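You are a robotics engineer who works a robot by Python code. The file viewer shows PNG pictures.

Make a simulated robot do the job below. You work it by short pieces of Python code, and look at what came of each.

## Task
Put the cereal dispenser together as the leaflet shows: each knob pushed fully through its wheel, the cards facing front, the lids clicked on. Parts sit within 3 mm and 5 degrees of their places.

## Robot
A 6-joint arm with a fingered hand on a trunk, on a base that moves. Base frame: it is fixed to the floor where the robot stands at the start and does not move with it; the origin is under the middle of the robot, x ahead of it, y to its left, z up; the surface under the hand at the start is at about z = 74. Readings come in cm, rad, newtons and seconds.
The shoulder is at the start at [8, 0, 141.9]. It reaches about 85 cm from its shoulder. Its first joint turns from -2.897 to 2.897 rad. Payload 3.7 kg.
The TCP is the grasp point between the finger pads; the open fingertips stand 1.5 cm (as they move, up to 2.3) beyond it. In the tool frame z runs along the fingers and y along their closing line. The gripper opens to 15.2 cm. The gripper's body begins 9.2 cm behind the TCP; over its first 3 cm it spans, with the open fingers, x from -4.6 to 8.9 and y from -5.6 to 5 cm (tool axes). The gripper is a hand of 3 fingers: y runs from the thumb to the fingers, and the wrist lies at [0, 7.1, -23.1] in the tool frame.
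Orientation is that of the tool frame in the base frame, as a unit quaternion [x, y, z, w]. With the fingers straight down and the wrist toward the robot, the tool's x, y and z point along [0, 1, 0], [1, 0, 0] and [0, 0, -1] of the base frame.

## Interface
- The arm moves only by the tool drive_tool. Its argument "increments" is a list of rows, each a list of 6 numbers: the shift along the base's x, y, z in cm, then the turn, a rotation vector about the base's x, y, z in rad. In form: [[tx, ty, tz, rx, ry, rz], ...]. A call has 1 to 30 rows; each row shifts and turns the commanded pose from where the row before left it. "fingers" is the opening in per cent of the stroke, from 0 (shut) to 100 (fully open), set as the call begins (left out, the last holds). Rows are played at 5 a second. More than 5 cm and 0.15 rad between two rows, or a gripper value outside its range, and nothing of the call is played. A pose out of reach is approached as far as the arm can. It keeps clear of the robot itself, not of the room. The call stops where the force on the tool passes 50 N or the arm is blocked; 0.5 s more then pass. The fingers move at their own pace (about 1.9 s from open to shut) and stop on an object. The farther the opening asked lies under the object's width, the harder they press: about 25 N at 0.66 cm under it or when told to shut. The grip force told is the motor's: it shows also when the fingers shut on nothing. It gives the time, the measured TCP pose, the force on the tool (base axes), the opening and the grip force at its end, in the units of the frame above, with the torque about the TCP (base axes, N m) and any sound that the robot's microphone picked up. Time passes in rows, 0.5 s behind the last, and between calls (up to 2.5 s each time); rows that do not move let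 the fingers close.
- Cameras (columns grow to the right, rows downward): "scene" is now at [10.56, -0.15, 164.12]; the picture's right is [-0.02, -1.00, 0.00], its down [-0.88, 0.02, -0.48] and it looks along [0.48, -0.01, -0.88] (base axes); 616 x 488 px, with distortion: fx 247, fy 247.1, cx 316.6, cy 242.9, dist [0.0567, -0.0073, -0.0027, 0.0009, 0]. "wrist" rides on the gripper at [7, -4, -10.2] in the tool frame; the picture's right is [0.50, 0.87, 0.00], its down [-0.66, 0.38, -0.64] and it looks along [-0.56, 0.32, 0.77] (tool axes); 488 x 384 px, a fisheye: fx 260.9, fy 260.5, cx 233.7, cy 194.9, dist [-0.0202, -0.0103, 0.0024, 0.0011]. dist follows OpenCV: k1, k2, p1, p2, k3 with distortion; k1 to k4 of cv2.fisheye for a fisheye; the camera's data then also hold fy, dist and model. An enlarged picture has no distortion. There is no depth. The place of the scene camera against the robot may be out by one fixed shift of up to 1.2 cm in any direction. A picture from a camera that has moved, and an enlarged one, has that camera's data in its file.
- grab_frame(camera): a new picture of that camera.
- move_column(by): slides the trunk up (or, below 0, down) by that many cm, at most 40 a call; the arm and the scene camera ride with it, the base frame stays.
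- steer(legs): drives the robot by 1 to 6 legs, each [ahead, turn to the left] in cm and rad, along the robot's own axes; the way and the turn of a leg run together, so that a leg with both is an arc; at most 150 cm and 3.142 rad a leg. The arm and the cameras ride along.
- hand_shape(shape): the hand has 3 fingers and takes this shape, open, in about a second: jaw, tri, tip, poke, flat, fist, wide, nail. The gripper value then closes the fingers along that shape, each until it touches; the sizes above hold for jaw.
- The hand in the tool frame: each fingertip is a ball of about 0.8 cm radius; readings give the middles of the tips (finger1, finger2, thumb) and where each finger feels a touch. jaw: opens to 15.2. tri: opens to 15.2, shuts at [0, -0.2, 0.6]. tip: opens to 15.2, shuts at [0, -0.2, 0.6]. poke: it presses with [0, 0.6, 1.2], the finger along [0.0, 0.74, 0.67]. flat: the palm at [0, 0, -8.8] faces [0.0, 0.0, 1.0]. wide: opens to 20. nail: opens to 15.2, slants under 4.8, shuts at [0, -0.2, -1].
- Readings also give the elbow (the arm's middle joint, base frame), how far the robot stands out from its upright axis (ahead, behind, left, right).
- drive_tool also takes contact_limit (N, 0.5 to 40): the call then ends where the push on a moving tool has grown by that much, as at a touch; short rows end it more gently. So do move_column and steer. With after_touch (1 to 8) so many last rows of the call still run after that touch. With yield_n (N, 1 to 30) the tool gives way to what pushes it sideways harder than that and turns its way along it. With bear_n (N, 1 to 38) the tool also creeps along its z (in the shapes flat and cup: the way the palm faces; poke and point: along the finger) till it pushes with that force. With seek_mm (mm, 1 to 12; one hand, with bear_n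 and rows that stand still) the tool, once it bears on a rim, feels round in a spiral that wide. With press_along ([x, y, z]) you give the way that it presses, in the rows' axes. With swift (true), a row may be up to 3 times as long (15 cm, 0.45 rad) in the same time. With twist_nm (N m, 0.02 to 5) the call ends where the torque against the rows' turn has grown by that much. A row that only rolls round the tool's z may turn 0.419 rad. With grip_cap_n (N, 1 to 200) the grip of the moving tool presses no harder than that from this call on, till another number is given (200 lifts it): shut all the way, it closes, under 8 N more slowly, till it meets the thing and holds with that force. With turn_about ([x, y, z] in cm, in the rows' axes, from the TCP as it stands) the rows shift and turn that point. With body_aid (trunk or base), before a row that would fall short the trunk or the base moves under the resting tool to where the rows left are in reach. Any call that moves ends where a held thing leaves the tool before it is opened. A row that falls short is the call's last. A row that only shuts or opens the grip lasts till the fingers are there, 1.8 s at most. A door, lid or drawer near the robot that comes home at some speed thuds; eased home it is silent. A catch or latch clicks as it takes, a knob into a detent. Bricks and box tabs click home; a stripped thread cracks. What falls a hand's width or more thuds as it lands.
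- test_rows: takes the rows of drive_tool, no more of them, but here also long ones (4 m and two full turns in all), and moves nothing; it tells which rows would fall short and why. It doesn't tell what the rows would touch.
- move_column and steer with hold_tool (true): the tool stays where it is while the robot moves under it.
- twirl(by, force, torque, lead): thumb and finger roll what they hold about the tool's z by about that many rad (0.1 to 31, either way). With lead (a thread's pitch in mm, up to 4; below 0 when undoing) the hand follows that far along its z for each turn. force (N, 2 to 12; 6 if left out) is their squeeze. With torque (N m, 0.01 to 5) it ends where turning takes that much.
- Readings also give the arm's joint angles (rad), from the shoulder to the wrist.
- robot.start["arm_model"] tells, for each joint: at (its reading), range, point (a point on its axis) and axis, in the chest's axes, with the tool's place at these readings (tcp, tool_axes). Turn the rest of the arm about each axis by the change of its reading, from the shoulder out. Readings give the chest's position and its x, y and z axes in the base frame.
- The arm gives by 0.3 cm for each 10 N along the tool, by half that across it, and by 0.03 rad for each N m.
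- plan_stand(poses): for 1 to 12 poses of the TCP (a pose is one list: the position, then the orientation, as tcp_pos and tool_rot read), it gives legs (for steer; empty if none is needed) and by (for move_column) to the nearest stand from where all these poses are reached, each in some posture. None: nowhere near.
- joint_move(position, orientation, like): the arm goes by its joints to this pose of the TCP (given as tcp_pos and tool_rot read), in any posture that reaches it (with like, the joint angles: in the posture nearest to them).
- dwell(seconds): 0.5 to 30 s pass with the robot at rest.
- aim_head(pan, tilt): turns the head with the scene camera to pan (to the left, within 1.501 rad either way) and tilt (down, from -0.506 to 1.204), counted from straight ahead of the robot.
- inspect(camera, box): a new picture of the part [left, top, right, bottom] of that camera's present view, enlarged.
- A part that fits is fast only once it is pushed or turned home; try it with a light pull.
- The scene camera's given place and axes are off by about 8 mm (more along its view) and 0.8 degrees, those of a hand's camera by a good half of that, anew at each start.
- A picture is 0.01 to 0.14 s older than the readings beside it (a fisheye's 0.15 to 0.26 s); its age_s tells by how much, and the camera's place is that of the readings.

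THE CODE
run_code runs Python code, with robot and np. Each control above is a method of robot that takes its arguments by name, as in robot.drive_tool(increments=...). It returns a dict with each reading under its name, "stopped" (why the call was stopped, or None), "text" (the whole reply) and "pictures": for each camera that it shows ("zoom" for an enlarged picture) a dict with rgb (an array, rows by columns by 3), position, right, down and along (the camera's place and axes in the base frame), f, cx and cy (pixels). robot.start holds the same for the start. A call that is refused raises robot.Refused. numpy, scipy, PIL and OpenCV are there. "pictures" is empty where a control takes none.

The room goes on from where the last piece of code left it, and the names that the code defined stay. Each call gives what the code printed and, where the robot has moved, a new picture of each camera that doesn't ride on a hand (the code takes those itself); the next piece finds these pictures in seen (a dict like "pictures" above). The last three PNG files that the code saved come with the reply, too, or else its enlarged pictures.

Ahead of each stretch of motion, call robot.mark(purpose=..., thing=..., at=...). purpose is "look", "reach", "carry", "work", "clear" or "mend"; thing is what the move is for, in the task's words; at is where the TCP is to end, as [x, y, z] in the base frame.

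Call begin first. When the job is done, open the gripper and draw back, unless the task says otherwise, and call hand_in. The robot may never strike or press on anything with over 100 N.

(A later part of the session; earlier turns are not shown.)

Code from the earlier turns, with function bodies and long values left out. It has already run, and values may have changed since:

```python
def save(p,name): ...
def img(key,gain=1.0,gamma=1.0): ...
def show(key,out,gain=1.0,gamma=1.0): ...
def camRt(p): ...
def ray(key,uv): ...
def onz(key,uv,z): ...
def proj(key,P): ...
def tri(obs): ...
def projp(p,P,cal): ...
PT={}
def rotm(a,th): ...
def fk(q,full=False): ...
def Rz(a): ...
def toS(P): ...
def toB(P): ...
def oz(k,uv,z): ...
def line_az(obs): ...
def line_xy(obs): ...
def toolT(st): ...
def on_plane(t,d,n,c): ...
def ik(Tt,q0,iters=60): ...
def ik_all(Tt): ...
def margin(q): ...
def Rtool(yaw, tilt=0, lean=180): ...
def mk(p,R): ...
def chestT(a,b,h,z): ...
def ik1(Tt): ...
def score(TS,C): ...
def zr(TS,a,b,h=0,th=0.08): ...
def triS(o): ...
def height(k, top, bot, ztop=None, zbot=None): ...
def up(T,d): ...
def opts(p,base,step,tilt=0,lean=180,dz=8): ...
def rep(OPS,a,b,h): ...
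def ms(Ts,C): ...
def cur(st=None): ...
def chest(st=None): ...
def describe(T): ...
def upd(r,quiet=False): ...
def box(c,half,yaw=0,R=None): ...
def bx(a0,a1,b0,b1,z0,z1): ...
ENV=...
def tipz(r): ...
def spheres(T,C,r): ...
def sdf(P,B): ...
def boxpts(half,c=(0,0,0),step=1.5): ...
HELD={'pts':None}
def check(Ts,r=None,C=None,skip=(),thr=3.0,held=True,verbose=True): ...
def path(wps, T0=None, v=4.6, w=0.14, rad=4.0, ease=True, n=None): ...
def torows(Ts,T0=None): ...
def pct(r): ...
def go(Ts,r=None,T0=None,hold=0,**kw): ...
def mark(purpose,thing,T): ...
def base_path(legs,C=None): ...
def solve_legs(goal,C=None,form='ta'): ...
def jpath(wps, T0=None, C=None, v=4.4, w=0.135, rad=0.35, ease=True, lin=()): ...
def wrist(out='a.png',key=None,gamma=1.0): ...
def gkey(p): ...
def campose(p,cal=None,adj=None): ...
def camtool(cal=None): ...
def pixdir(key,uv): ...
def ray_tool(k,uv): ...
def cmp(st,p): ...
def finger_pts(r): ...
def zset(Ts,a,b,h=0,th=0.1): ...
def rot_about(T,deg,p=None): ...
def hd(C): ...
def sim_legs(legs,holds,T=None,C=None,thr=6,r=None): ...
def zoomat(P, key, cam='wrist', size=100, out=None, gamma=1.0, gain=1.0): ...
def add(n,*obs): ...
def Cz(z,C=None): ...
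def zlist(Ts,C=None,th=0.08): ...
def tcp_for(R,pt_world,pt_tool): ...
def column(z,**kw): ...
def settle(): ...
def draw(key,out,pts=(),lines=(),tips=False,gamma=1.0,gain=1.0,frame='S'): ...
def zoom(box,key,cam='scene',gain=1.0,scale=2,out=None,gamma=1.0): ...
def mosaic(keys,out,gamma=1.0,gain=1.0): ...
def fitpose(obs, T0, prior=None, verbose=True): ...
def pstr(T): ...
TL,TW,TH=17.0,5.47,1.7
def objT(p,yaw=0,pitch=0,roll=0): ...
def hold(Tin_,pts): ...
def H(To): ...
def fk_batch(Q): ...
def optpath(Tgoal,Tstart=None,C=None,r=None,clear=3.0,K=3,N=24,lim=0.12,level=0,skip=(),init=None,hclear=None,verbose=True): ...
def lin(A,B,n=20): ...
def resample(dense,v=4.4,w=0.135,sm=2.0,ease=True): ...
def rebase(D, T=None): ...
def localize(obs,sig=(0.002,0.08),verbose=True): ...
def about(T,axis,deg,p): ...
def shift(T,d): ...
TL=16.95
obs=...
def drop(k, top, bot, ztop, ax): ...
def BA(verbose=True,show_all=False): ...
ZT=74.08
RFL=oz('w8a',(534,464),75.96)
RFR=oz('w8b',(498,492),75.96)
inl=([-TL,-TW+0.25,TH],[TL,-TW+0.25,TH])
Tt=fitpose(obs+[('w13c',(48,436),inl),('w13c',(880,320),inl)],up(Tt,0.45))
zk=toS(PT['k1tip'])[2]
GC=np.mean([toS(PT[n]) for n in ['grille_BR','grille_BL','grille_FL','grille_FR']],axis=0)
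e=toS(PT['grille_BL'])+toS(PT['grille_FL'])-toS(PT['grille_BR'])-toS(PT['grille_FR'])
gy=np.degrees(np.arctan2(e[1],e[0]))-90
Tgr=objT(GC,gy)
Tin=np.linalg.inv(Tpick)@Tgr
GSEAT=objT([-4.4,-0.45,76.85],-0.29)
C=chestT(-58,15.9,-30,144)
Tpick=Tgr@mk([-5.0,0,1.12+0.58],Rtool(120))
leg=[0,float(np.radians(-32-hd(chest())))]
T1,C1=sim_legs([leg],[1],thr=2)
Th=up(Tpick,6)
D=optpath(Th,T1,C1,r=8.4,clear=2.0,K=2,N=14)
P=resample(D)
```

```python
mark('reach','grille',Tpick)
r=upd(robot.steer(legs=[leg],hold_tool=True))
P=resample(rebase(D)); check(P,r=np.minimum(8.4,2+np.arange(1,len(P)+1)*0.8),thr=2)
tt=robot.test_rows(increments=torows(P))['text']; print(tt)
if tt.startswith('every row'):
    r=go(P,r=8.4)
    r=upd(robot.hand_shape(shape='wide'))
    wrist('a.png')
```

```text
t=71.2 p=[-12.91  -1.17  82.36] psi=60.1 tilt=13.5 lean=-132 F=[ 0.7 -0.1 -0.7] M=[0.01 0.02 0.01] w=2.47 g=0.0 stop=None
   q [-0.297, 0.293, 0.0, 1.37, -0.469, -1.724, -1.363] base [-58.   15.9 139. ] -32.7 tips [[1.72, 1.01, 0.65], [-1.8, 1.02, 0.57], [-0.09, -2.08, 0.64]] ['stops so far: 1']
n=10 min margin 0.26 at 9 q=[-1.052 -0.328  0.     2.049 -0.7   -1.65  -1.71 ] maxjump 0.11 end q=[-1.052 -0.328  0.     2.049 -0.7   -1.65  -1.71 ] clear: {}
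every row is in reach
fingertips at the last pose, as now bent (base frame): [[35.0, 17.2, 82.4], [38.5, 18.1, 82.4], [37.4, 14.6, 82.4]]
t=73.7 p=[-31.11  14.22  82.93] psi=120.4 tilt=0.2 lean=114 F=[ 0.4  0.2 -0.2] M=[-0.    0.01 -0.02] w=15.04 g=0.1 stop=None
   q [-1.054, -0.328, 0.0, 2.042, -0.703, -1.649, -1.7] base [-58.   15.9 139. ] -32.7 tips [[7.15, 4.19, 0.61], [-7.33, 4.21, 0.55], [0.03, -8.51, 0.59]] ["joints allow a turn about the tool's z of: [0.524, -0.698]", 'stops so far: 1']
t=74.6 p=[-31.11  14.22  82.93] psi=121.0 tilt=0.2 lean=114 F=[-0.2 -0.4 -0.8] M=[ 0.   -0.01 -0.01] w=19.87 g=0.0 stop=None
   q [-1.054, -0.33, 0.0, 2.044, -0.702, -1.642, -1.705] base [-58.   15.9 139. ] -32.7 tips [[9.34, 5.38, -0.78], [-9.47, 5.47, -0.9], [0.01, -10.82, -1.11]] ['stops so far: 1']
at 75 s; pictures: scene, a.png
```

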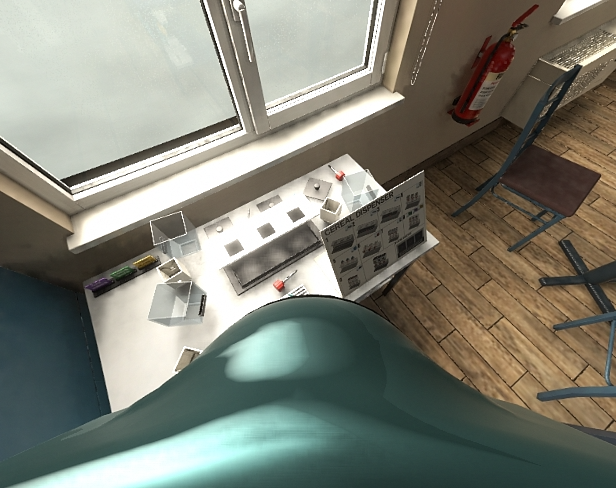

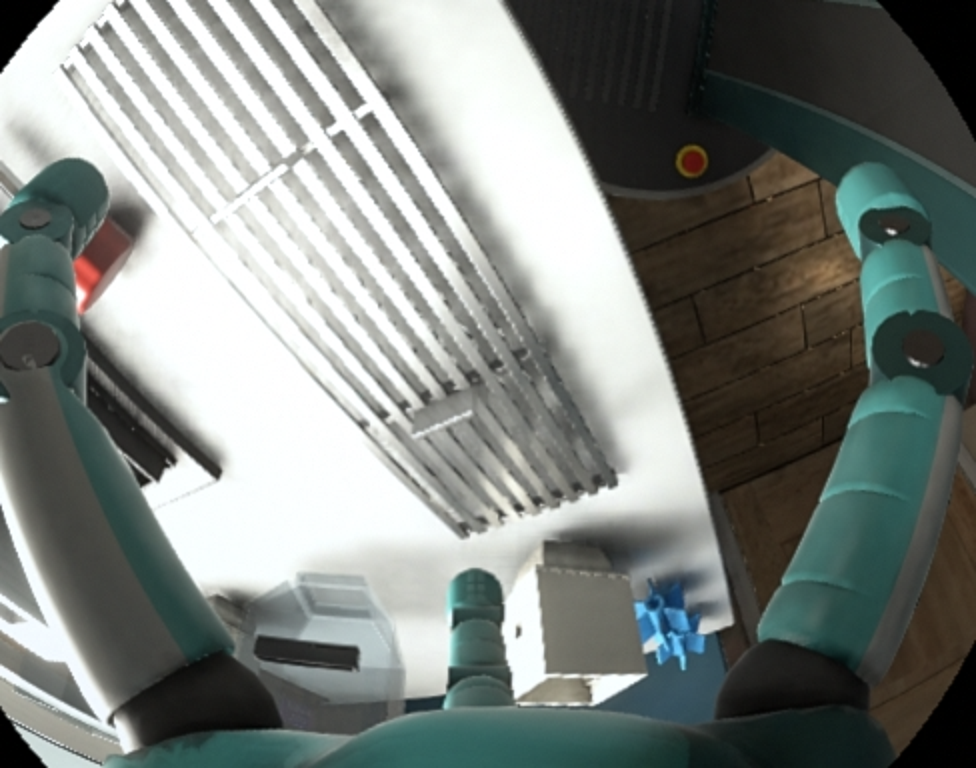

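```python
settle()
zoomat([-25.95,8.03,77],'w14a',size=80); zoomat([-26.1,20.47,77],'w14b',size=70); mosaic(['w14a','w14b'],'a.png')
zoomat([-29.7,48,76.5],'w14c',size=45); zoomat([-24.7,38,79],'w14d',size=100); mosaic(['w14c','w14d'],'b.png',gamma=0.8)
zoomat([-8,34,80],'w14e',size=120,out='c.png')
```

```text
at 75 s; pictures: scene, a.png, b.png, c.png
```

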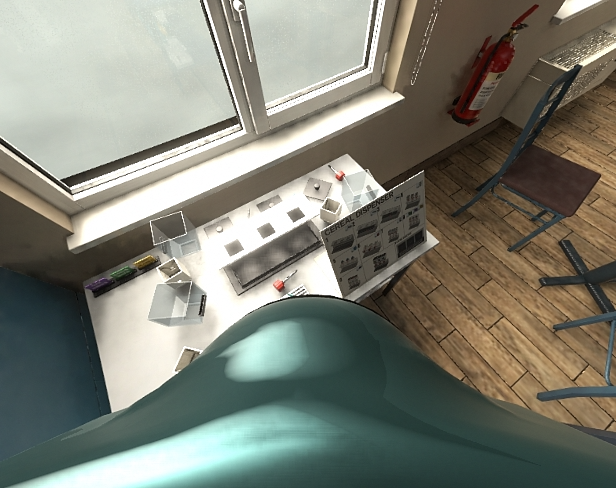

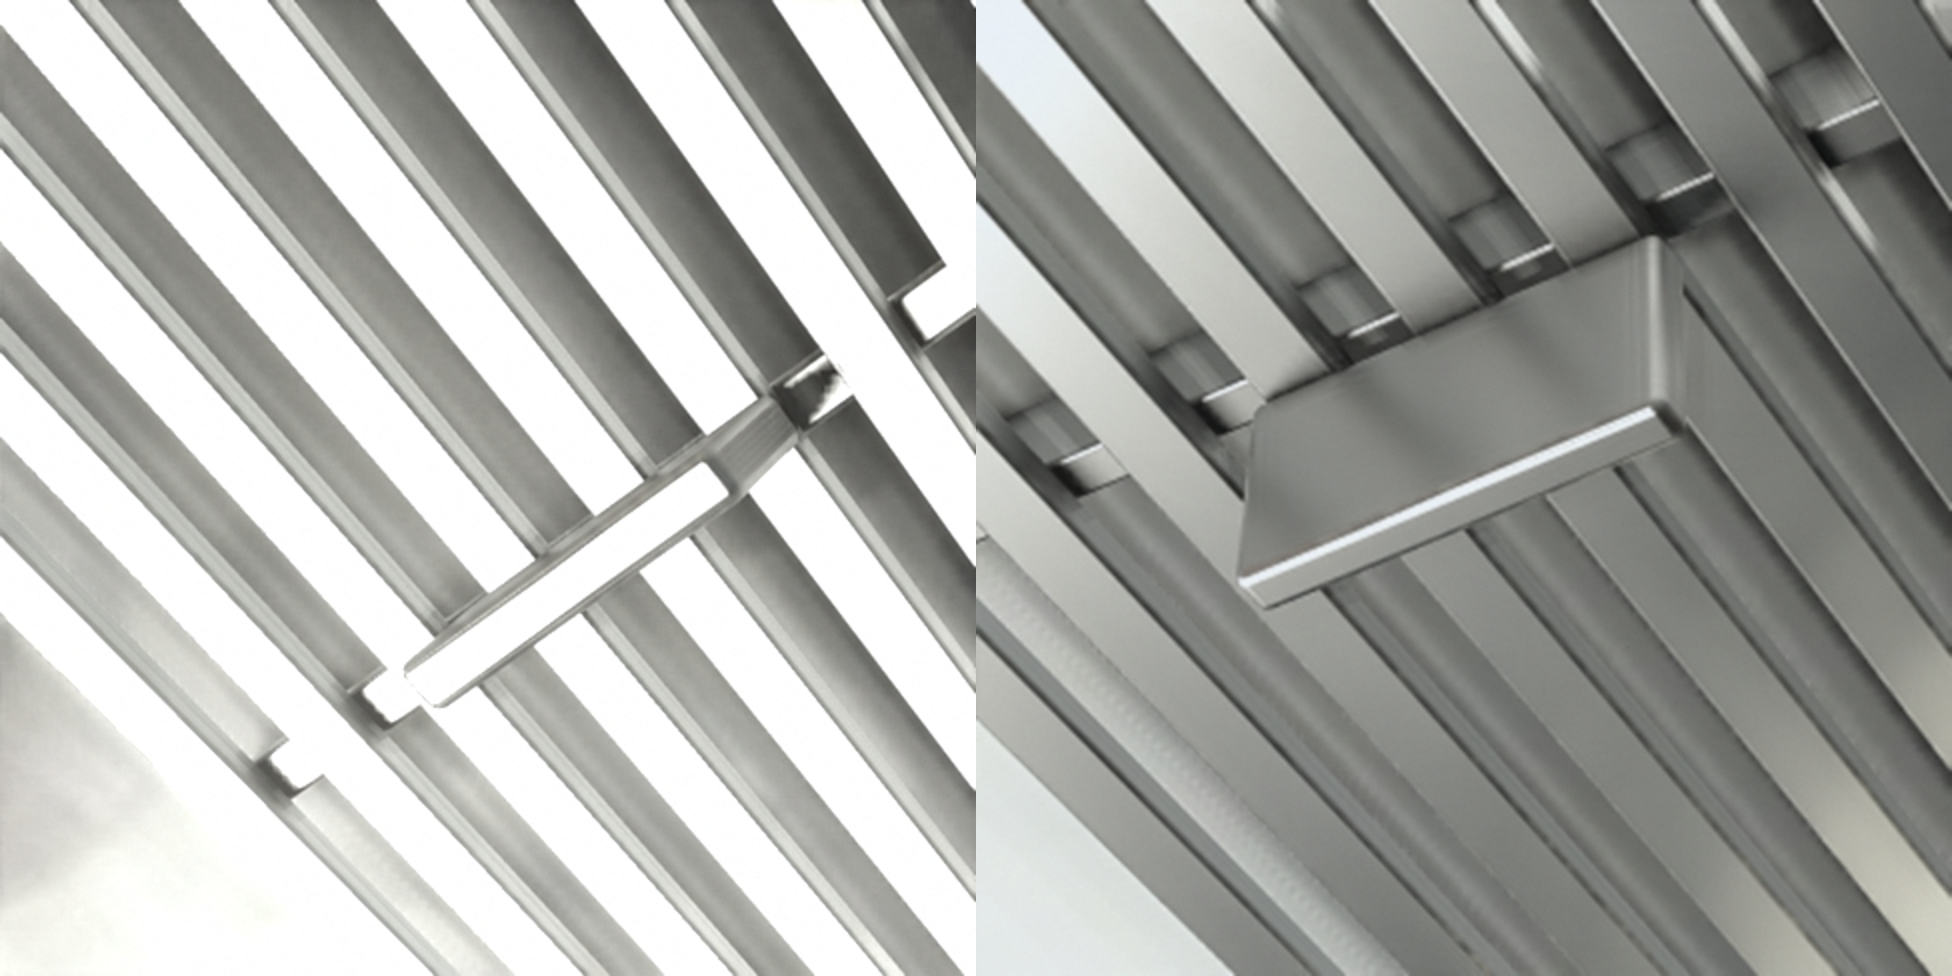

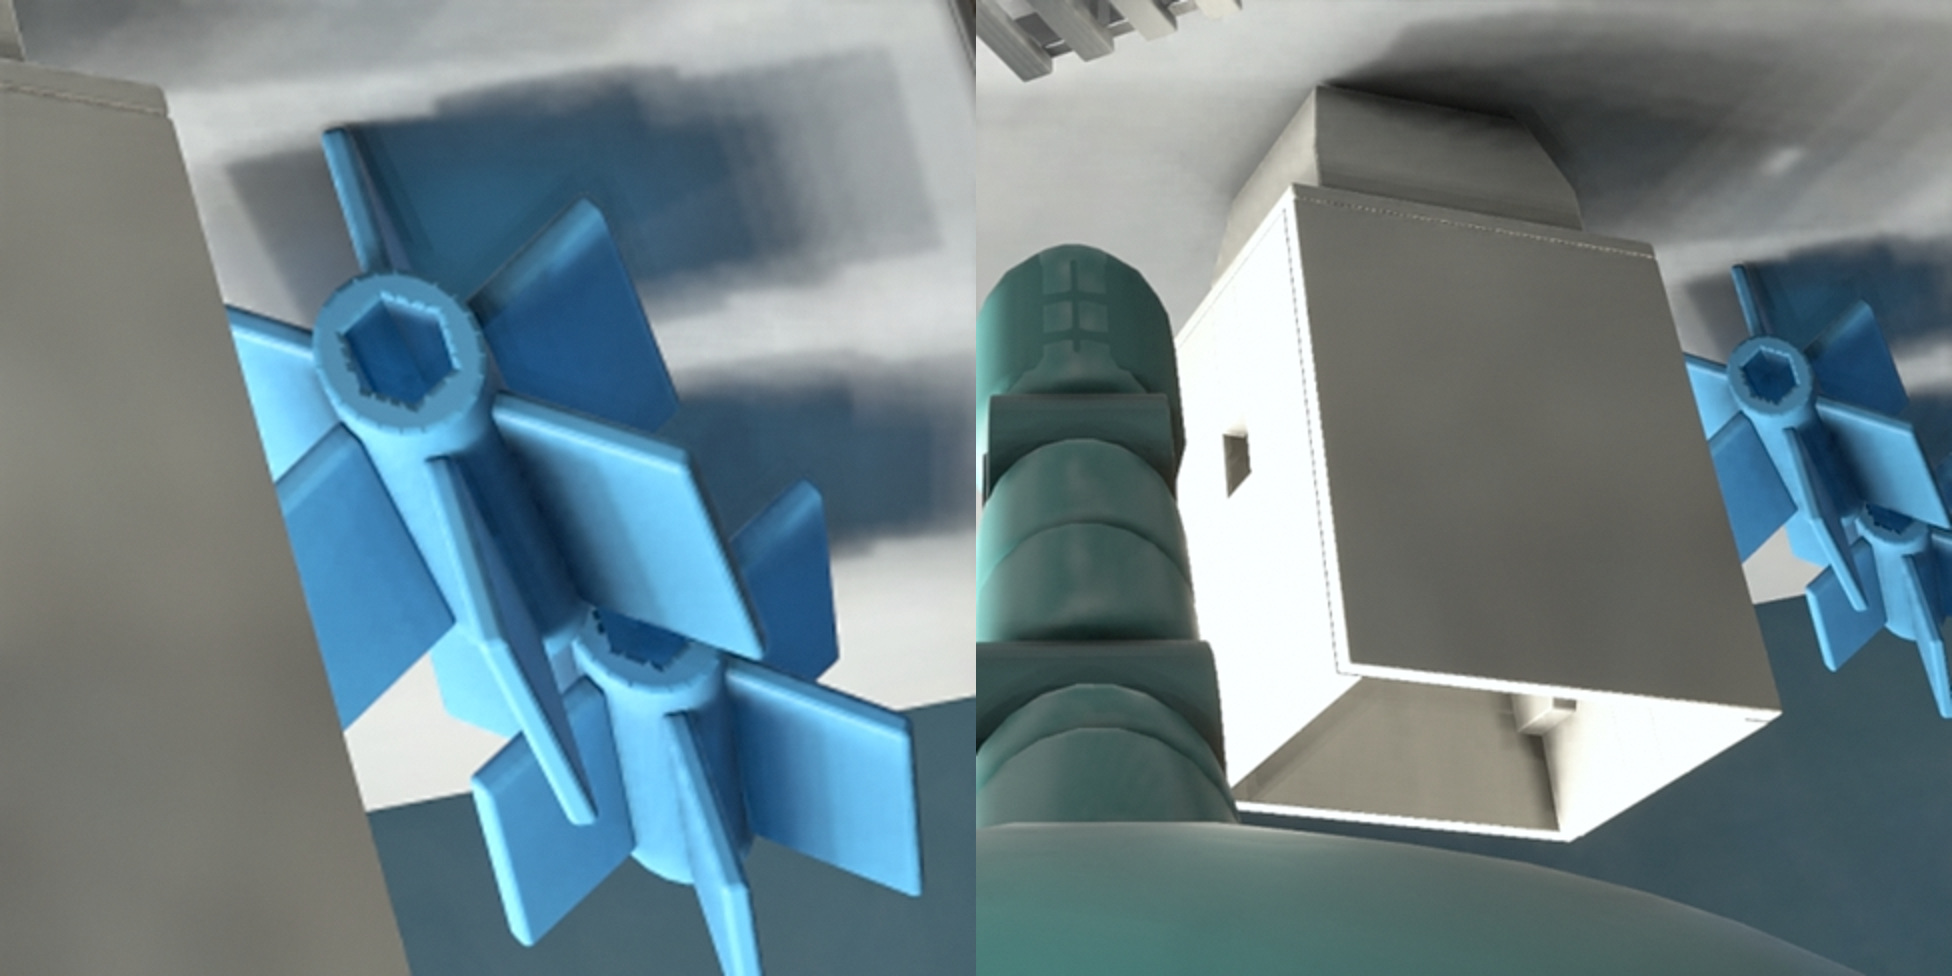

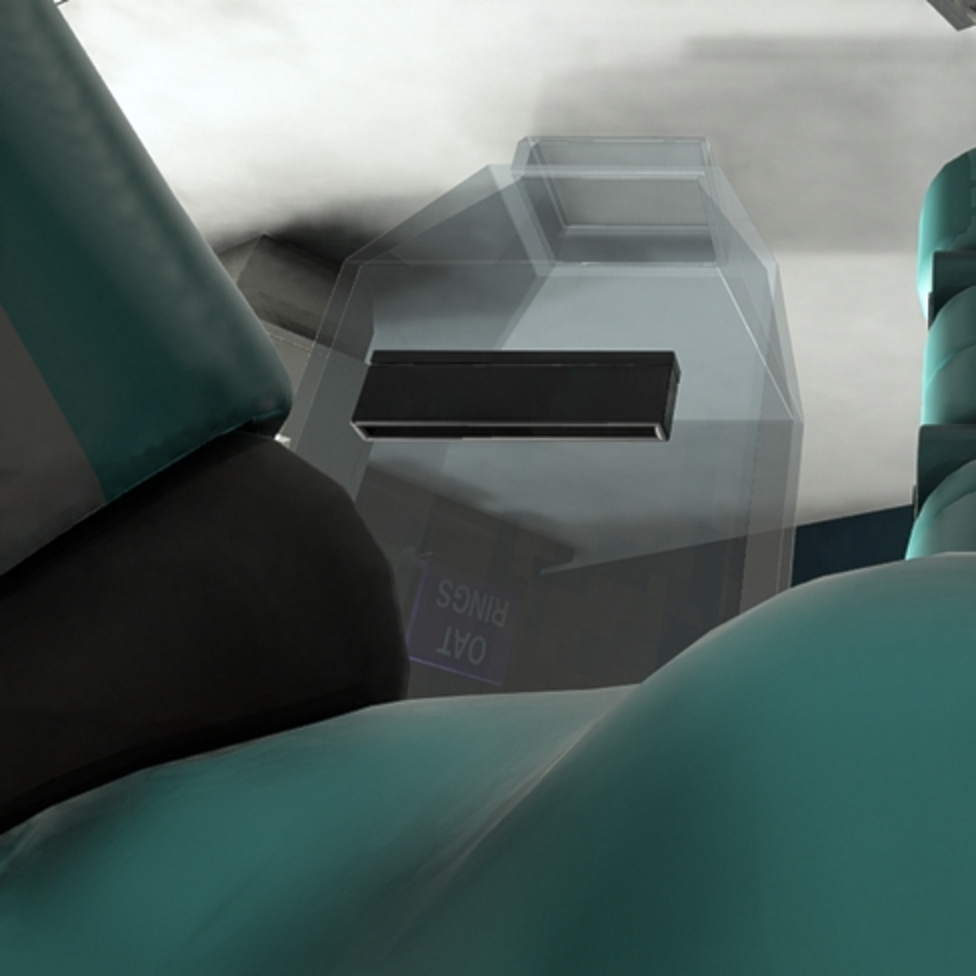

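```python
t2=[oz('w14a',u,77.03) for u in [(402,670),(708,452),(738,497),(438,710)]]; t1=[oz('w14b',u,77.03) for u in [(262,578),(683,398),(710,432),(289,610)]]
print(np.array(t2),np.array(t1),sep='\n'); c2=np.mean(t2,0); c1=np.mean(t1,0); print((c1+c2)/2,np.linalg.norm(c1-c2),np.degrees(np.arctan2(*(c1-c2)[[1,0]])))
Tgr=objT([*((c1+c2)/2*0.5+GC*0.5)[:2],75.31],gy)
Tpick=Tgr@mk([-5.0,0,1.10+0.58],Rtool(120))
def pctw(r): return float(np.clip((r-0.8)/10*100,0,100))
P=path([up(Tpick,1.8)],v=2.2); check(P,r=8.9,thr=1.5)
mark('reach','grille',Tpick)
r=go(P,fingers=pctw(8.9))
```

```text
[[-24.277   7.935  77.03 ]
 [-27.374   7.915  77.03 ]
 [-27.352   8.243  77.03 ]
 [-24.28    8.282  77.03 ]]
[[-24.416  20.378  77.03 ]
 [-27.525  20.323  77.03 ]
 [-27.536  20.655  77.03 ]
 [-24.409  20.711  77.03 ]]
[-25.896  14.305  77.03 ] 12.423824444092675 90.69513229277804
n=4 min margin 0.26 at 0 q=[-1.058 -0.329  0.     2.01  -0.701 -1.622 -1.682] maxjump 0.06 end q=[-1.051 -0.318  0.     1.882 -0.698 -1.529 -1.609] clear: {'tab1': (0.98, 'fing1', 3), 'tab2': (0.93, 'fing2', 3)}
t=76.3 p=[-30.93  14.25  78.82] psi=120.4 tilt=0.3 lean=-21 F=[-0.1 -0.   0.4] M=[ 0.   -0.04  0.  ] w=15.47 g=0.0 stop=None
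   q [-1.047, -0.314, 0.0, 1.881, -0.693, -1.536, -1.613] base [-58.   15.9 139. ] -32.7 tips [[6.98, 4.06, 0.61], [-7.15, 4.11, 0.71], [0.09, -8.56, 0.51]] ["joints allow a turn about the tool's z of: [0.698, -0.698]", 'stops so far: 1']
at 76 s; pictures: scene
```

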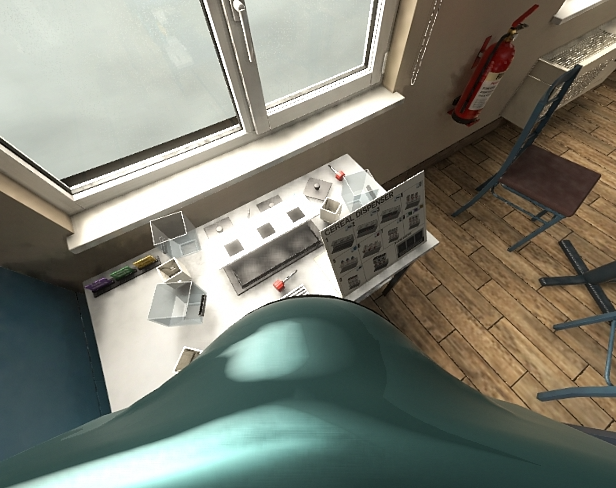

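```python
r=upd(robot.dwell(seconds=0.8))
T=cur(); print((T[:3,:3]@np.array(r['fingertips']).T).T+T[:3,3])
```

```text
t=77.6 p=[-30.95  14.23  78.82] psi=120.4 tilt=0.3 lean=-21 F=[-0.   1.  -0.2] M=[-0.    0.01  0.02] w=16.14 g=0.1 stop=None
   q [-1.047, -0.314, 0.0, 1.881, -0.693, -1.536, -1.613] base [-58.   15.9 139. ] -32.7 tips [[7.71, 4.45, 0.37], [-7.7, 4.35, 0.31], [0.04, -8.96, 0.26]] ['mean force: [0.11, 0.03, 0.1]', 'stops so far: 1']
[[-39.858  14.173  78.497]
 [-26.515  21.882  78.502]
 [-26.458   6.485  78.52 ]]
at 78 s; pictures: scene
```

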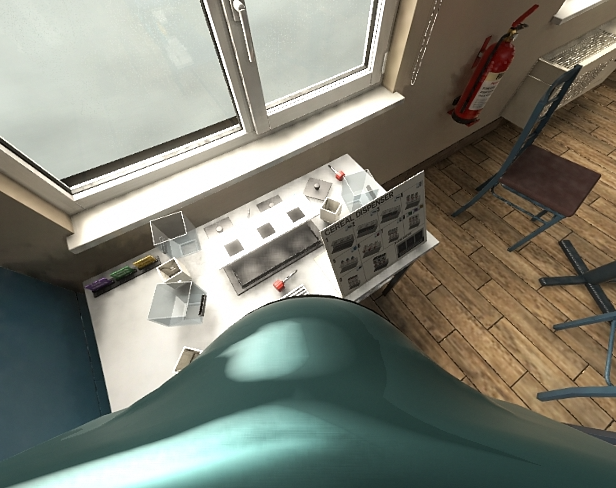

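```python
P=path([shift(Tpick,[0,0.03,0])],v=1.0)
r=go(P,contact_limit=5)
r=upd(robot.drive_tool(increments=[[0]*6]*6,fingers=pctw(7.6)))
T=cur(); print((T[:3,:3]@np.array(r['fingertips']).T).T+T[:3,3])
wrist('a.png')
```

```text
t=78.8 p=[-30.79  14.31  77.06] psi=121.0 tilt=0.5 lean=-156 F=[-0.4 -0.2 -0.3] M=[-0.01 -0.01  0.  ] w=16.14 g=0.0 stop=None
   q [-1.054, -0.311, 0.0, 1.808, -0.7, -1.471, -1.562] base [-58.   15.9 139. ] -32.7 tips [[7.71, 4.45, 0.37], [-7.7, 4.35, 0.31], [0.04, -8.96, 0.26]] ["joints allow a turn about the tool's z of: [0.873, -0.873]", 'stops so far: 1']
t=81.1 p=[-30.79  14.31  77.08] psi=121.1 tilt=0.3 lean=-156 F=[ 1.4  0.5 -0.2] M=[-0.1   0.01  0.01] w=14.23 g=24.6 stop=None
   q [-1.056, -0.311, 0.0, 1.808, -0.702, -1.473, -1.562] base [-58.   15.9 139. ] -32.7 tips [[5.39, 3.06, 1.1], [-6.92, 4.1, 0.64], [0.02, -8.03, 0.64]] ['mean force: [0.43, 0.25, 1.04]', 'touch: [-, [-6.77, 3.6, 0.42], [-0.25, -7.61, 0.41]]', "joints allow a turn about the tool's z of: [0.873, -0.873]", 'stops so far: 1']
[[-36.978  14.146  75.946]
 [-26.976  21.391  76.478]
 [-26.656   7.42   76.446]]
at 81 s; pictures: scene, a.png
```

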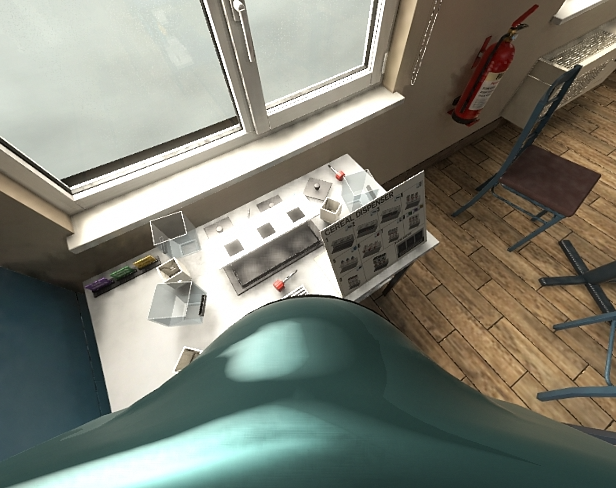

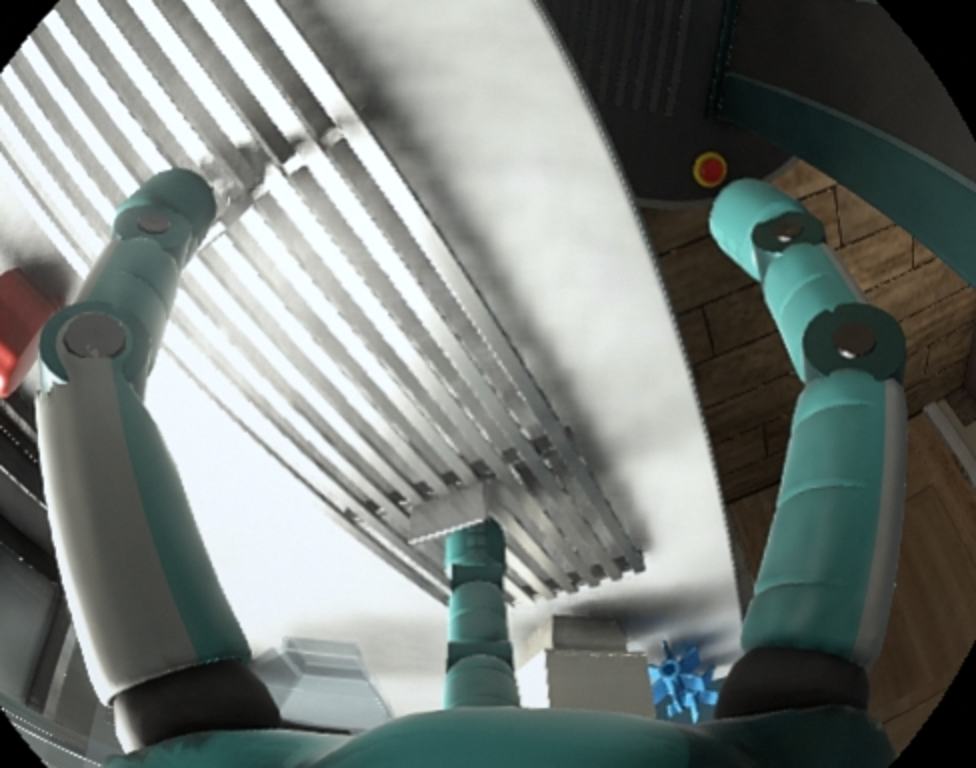

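```python
for n in ['grille','tab1','tab2']: ENV.pop(n,None)
Tin=np.linalg.inv(cur())@Tgr; hold(Tin,boxpts([5.05,16.53,0.61],[0,0,-0.61]))
mark('carry','grille',H(GSEAT))
P=path([up(cur(),1.5),shift(cur(),[2.5,-2,5.3])],v=2,rad=1); check(P,r=8.0,thr=1.5)
r=go(P,hold=3)
zoom([215,255,340,325],'w15a',cam='wrist'); zoom([0,0,200,130],'w15b',cam='wrist'); mosaic(['w15a','w15b'],'a.png',gamma=1.3)
zoomat([-22,0,79],'s15a',cam='scene',size=70,out='b.png')
```

```text
n=5 min margin 0.26 at 2 q=[-0.956 -0.297  0.     1.951 -0.688 -1.529 -1.74 ] maxjump 0.08 end q=[-0.906 -0.28   0.     1.99  -0.68  -1.542 -1.814] clear: {'table*': (1.08, 'held', 0), 'k1*': (-0.06, 'held', 2)}
t=83.2 p=[-28.46  12.4   82.4 ] psi=121.0 tilt=0.3 lean=-129 F=[-0.1  0.2 -2.6] M=[0.   0.05 0.01] w=13.37 g=3.6 stop=None
   q [-0.899, -0.283, 0.0, 1.991, -0.677, -1.539, -1.817] base [-58.   15.9 139. ] -32.7 tips [[5.39, 3.06, 1.1], [-7.05, 4.08, 0.53], [-0.02, -8.13, 0.58]] ['mean force: [0.09, -0.29, -2.06]', 'touch: [-, [-6.83, 3.63, 0.37], [-0.3, -7.5, 0.35]]', "joints allow a turn about the tool's z of: [0.698, -0.698]", 'stops so far: 1']
at 83 s; pictures: scene, a.png, b.png
```

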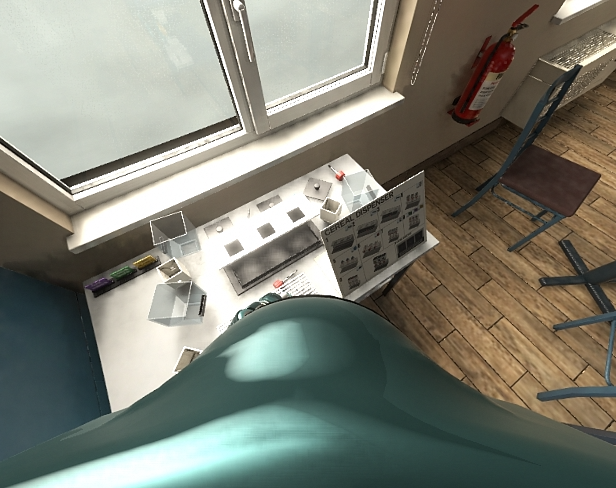

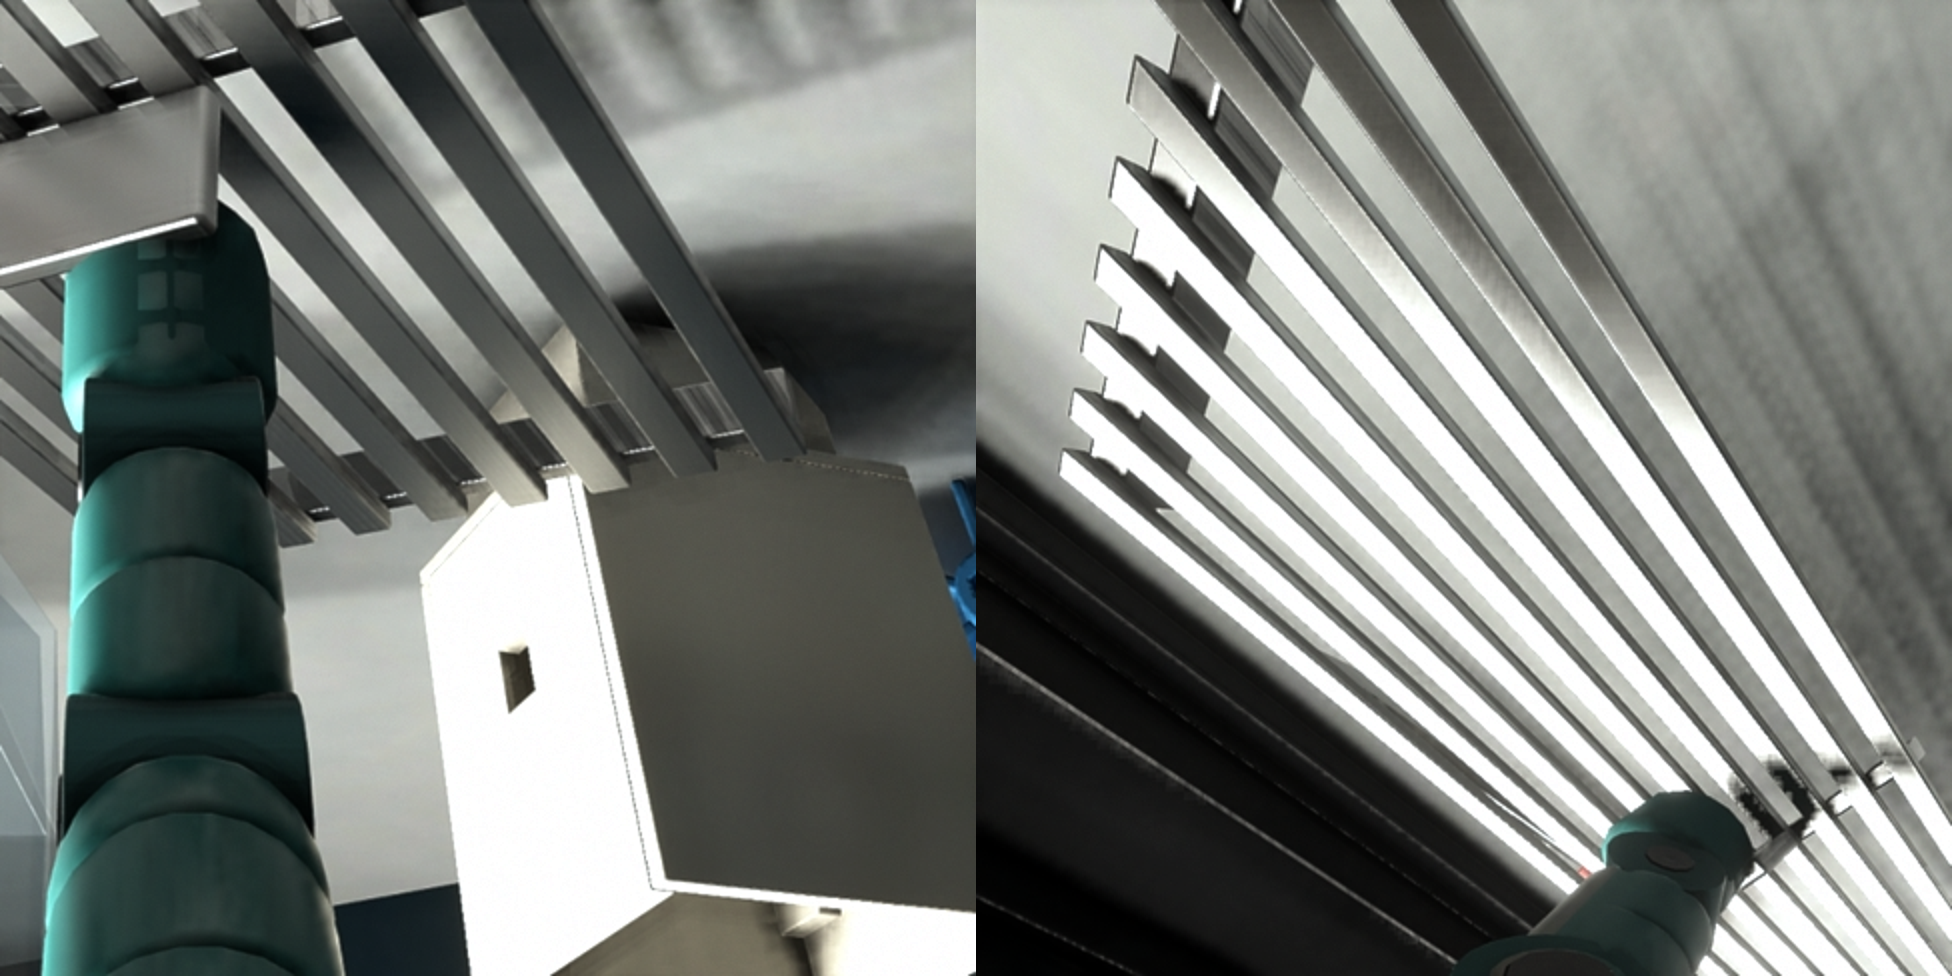

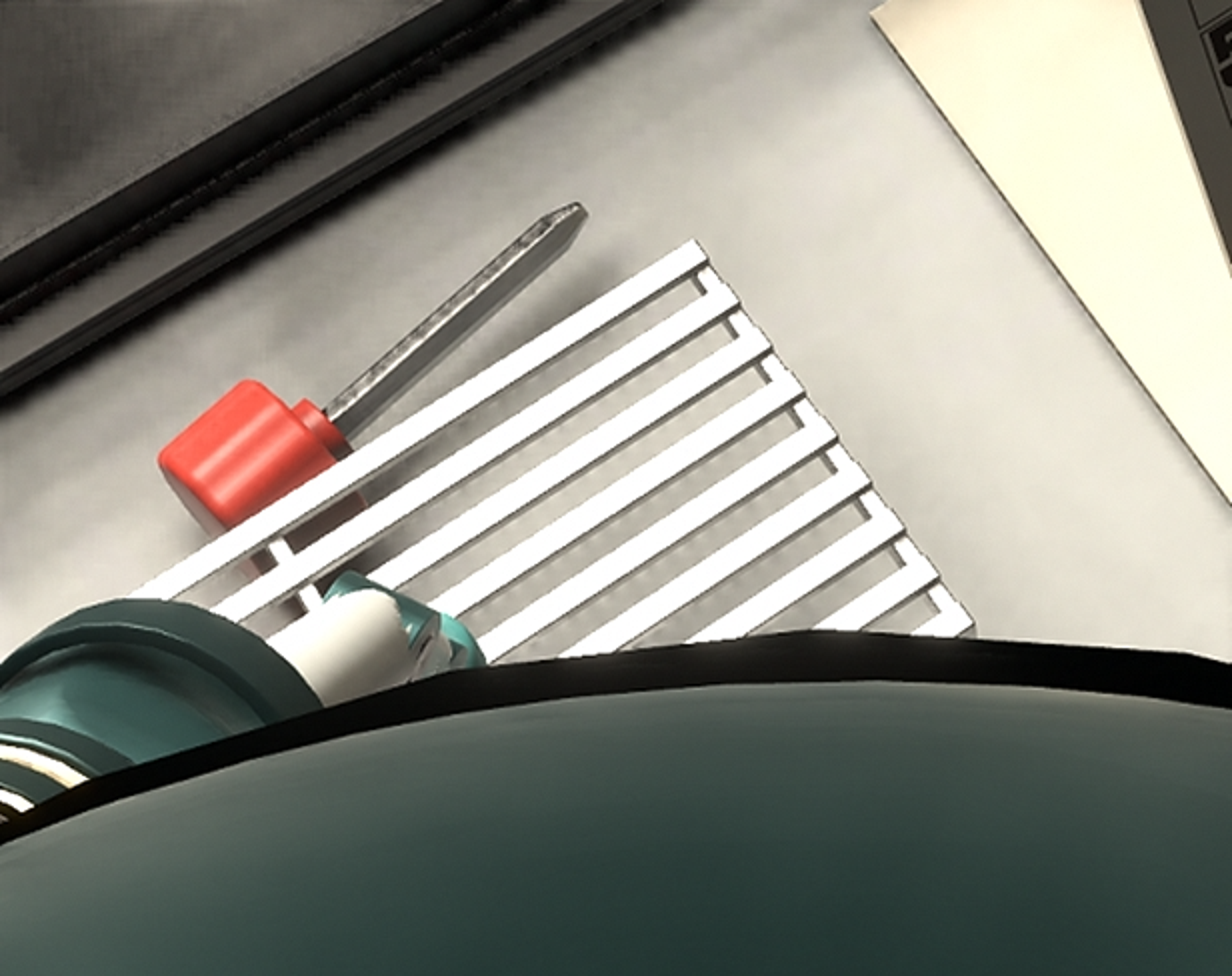

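```python
GW,GL=5.05,16.54
gBR,gFR,gBL,gFL=[GW,-GL,0],[-GW,-GL,0],[GW,GL,0],[-GW,GL,0]
def bar(i,side,end):  # i=0 back bar .. 8 front bar; side +1 back edge, -1 front edge
    return [GW-0.3-i*(2*GW-0.6)/8+0.3*side,end*GL,0]
obs=[('w15b',(84,472),gBR),('w15b',(151,103),bar(5,1,-1)),('w15b',(600,893),(gBR,gBL)),('w15a',(757,460),bar(8,1,1)),('w15a',(512,505),bar(5,1,1)),('w15a',(357,535),bar(3,1,1)),
('w15a',(200,236),[-1.5,6.35,1.72]),('s15a',(694,239),gBR),('s15a',(130,593),(gBR,gBL))]
Tg_=fitpose(obs,cur()@Tin); print('expected',pstr(cur()@Tin))
def gridlines(T):
    L=[]
    for i in range(9):
        for s in(1,-1): L.append(((T@[*bar(i,s,-1),1])[:3],(T@[*bar(i,s,1),1])[:3]))
    return L
draw('w15a','a.png',lines=gridlines(Tg_),gamma=1.3); draw('w15b','b.png',lines=gridlines(Tg_),gamma=1.3)
```

```text
fit p=[-23.89  12.26  80.53] yaw=0.59 pitch=4.32 roll=0.36 res [2.9, 6.5, 5.6, 3.1, 4.7, 2.8, 4.3, 11.7, 8.9] sd deg [0.09 0.19 0.06] cm [0.01 0.02 0.01]
expected p=[-23.64  12.37  80.62] yaw=0.65 pitch=0.15 roll=0.06
at 83 s; pictures: a.png, b.png
```

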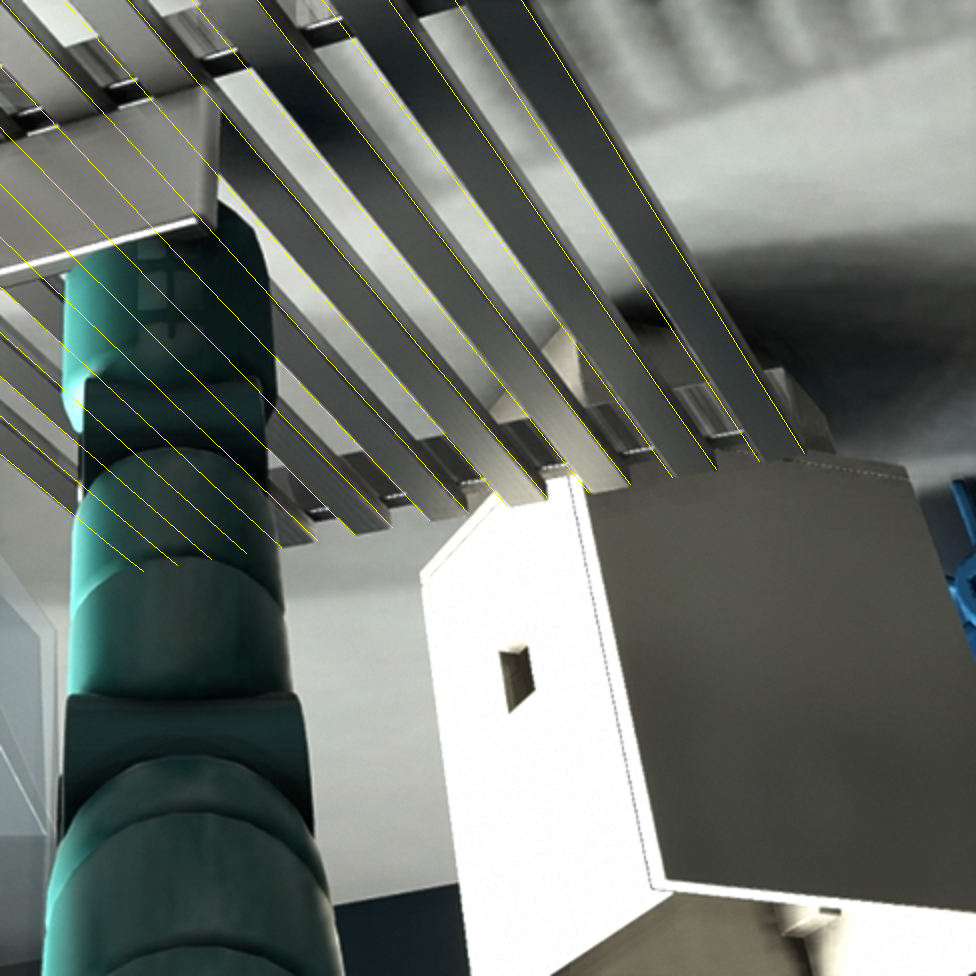

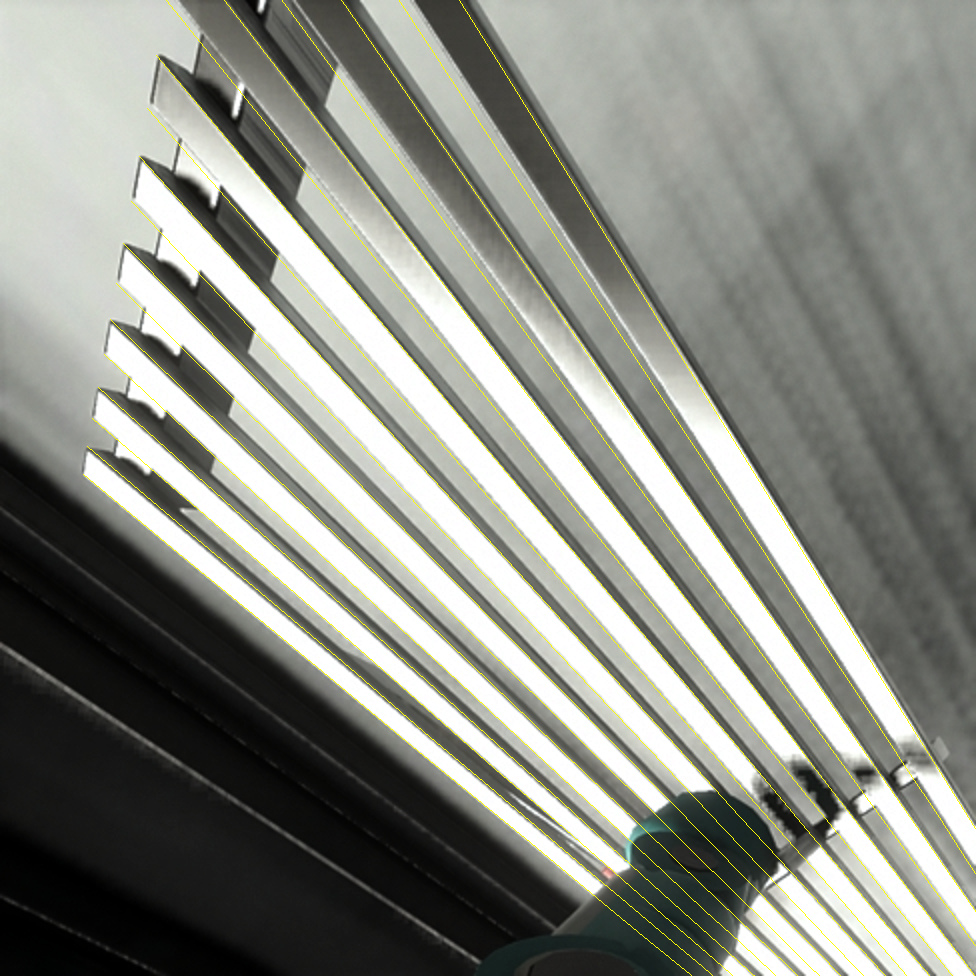

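```python
r=upd(robot.drive_tool(increments=[[0]*6]*5,fingers=pctw(7.15)))
r=upd(robot.dwell(seconds=1.0))
zoom([215,255,340,325],'w16a',cam='wrist'); zoom([0,0,200,130],'w16b',cam='wrist'); mosaic(['w16a','w16b'],'a.png',gamma=1.3)
```

```text
t=84.9 p=[-28.46  12.4   82.4 ] psi=121.0 tilt=0.3 lean=-129 F=[-0.3  0.1 -2.8] M=[-0.02  0.11 -0.03] w=11.37 g=18.8 stop=None
   q [-0.899, -0.283, 0.0, 1.991, -0.677, -1.539, -1.817] base [-58.   15.9 139. ] -32.7 tips [[3.33, 1.91, 0.86], [-7.06, 4.12, 0.49], [-0.04, -7.92, 0.61]] ['mean force: [0.01, 0.01, -1.97]', 'touch: [-, [-6.82, 3.56, 0.43], [-0.2, -7.57, 0.45]]', "joints allow a turn about the tool's z of: [0.698, -0.698]", 'stops so far: 1']
t=85.9 p=[-28.46  12.4   82.4 ] psi=121.0 tilt=0.3 lean=-129 F=[-0.9 -0.2 -2. ] M=[-0.01  0.09  0.  ] w=13.34 g=24.7 stop=None
   q [-0.899, -0.283, 0.0, 1.991, -0.677, -1.539, -1.817] base [-58.   15.9 139. ] -32.7 tips [[4.58, 2.68, 0.96], [-7.06, 4.12, 0.49], [0.02, -8.06, 0.58]] ['mean force: [-0.2, 0.1, -1.9]', 'touch: [-, [-6.86, 3.63, 0.39], [-0.18, -7.49, 0.33]]', 'stops so far: 1']
at 86 s; pictures: scene, a.png
```

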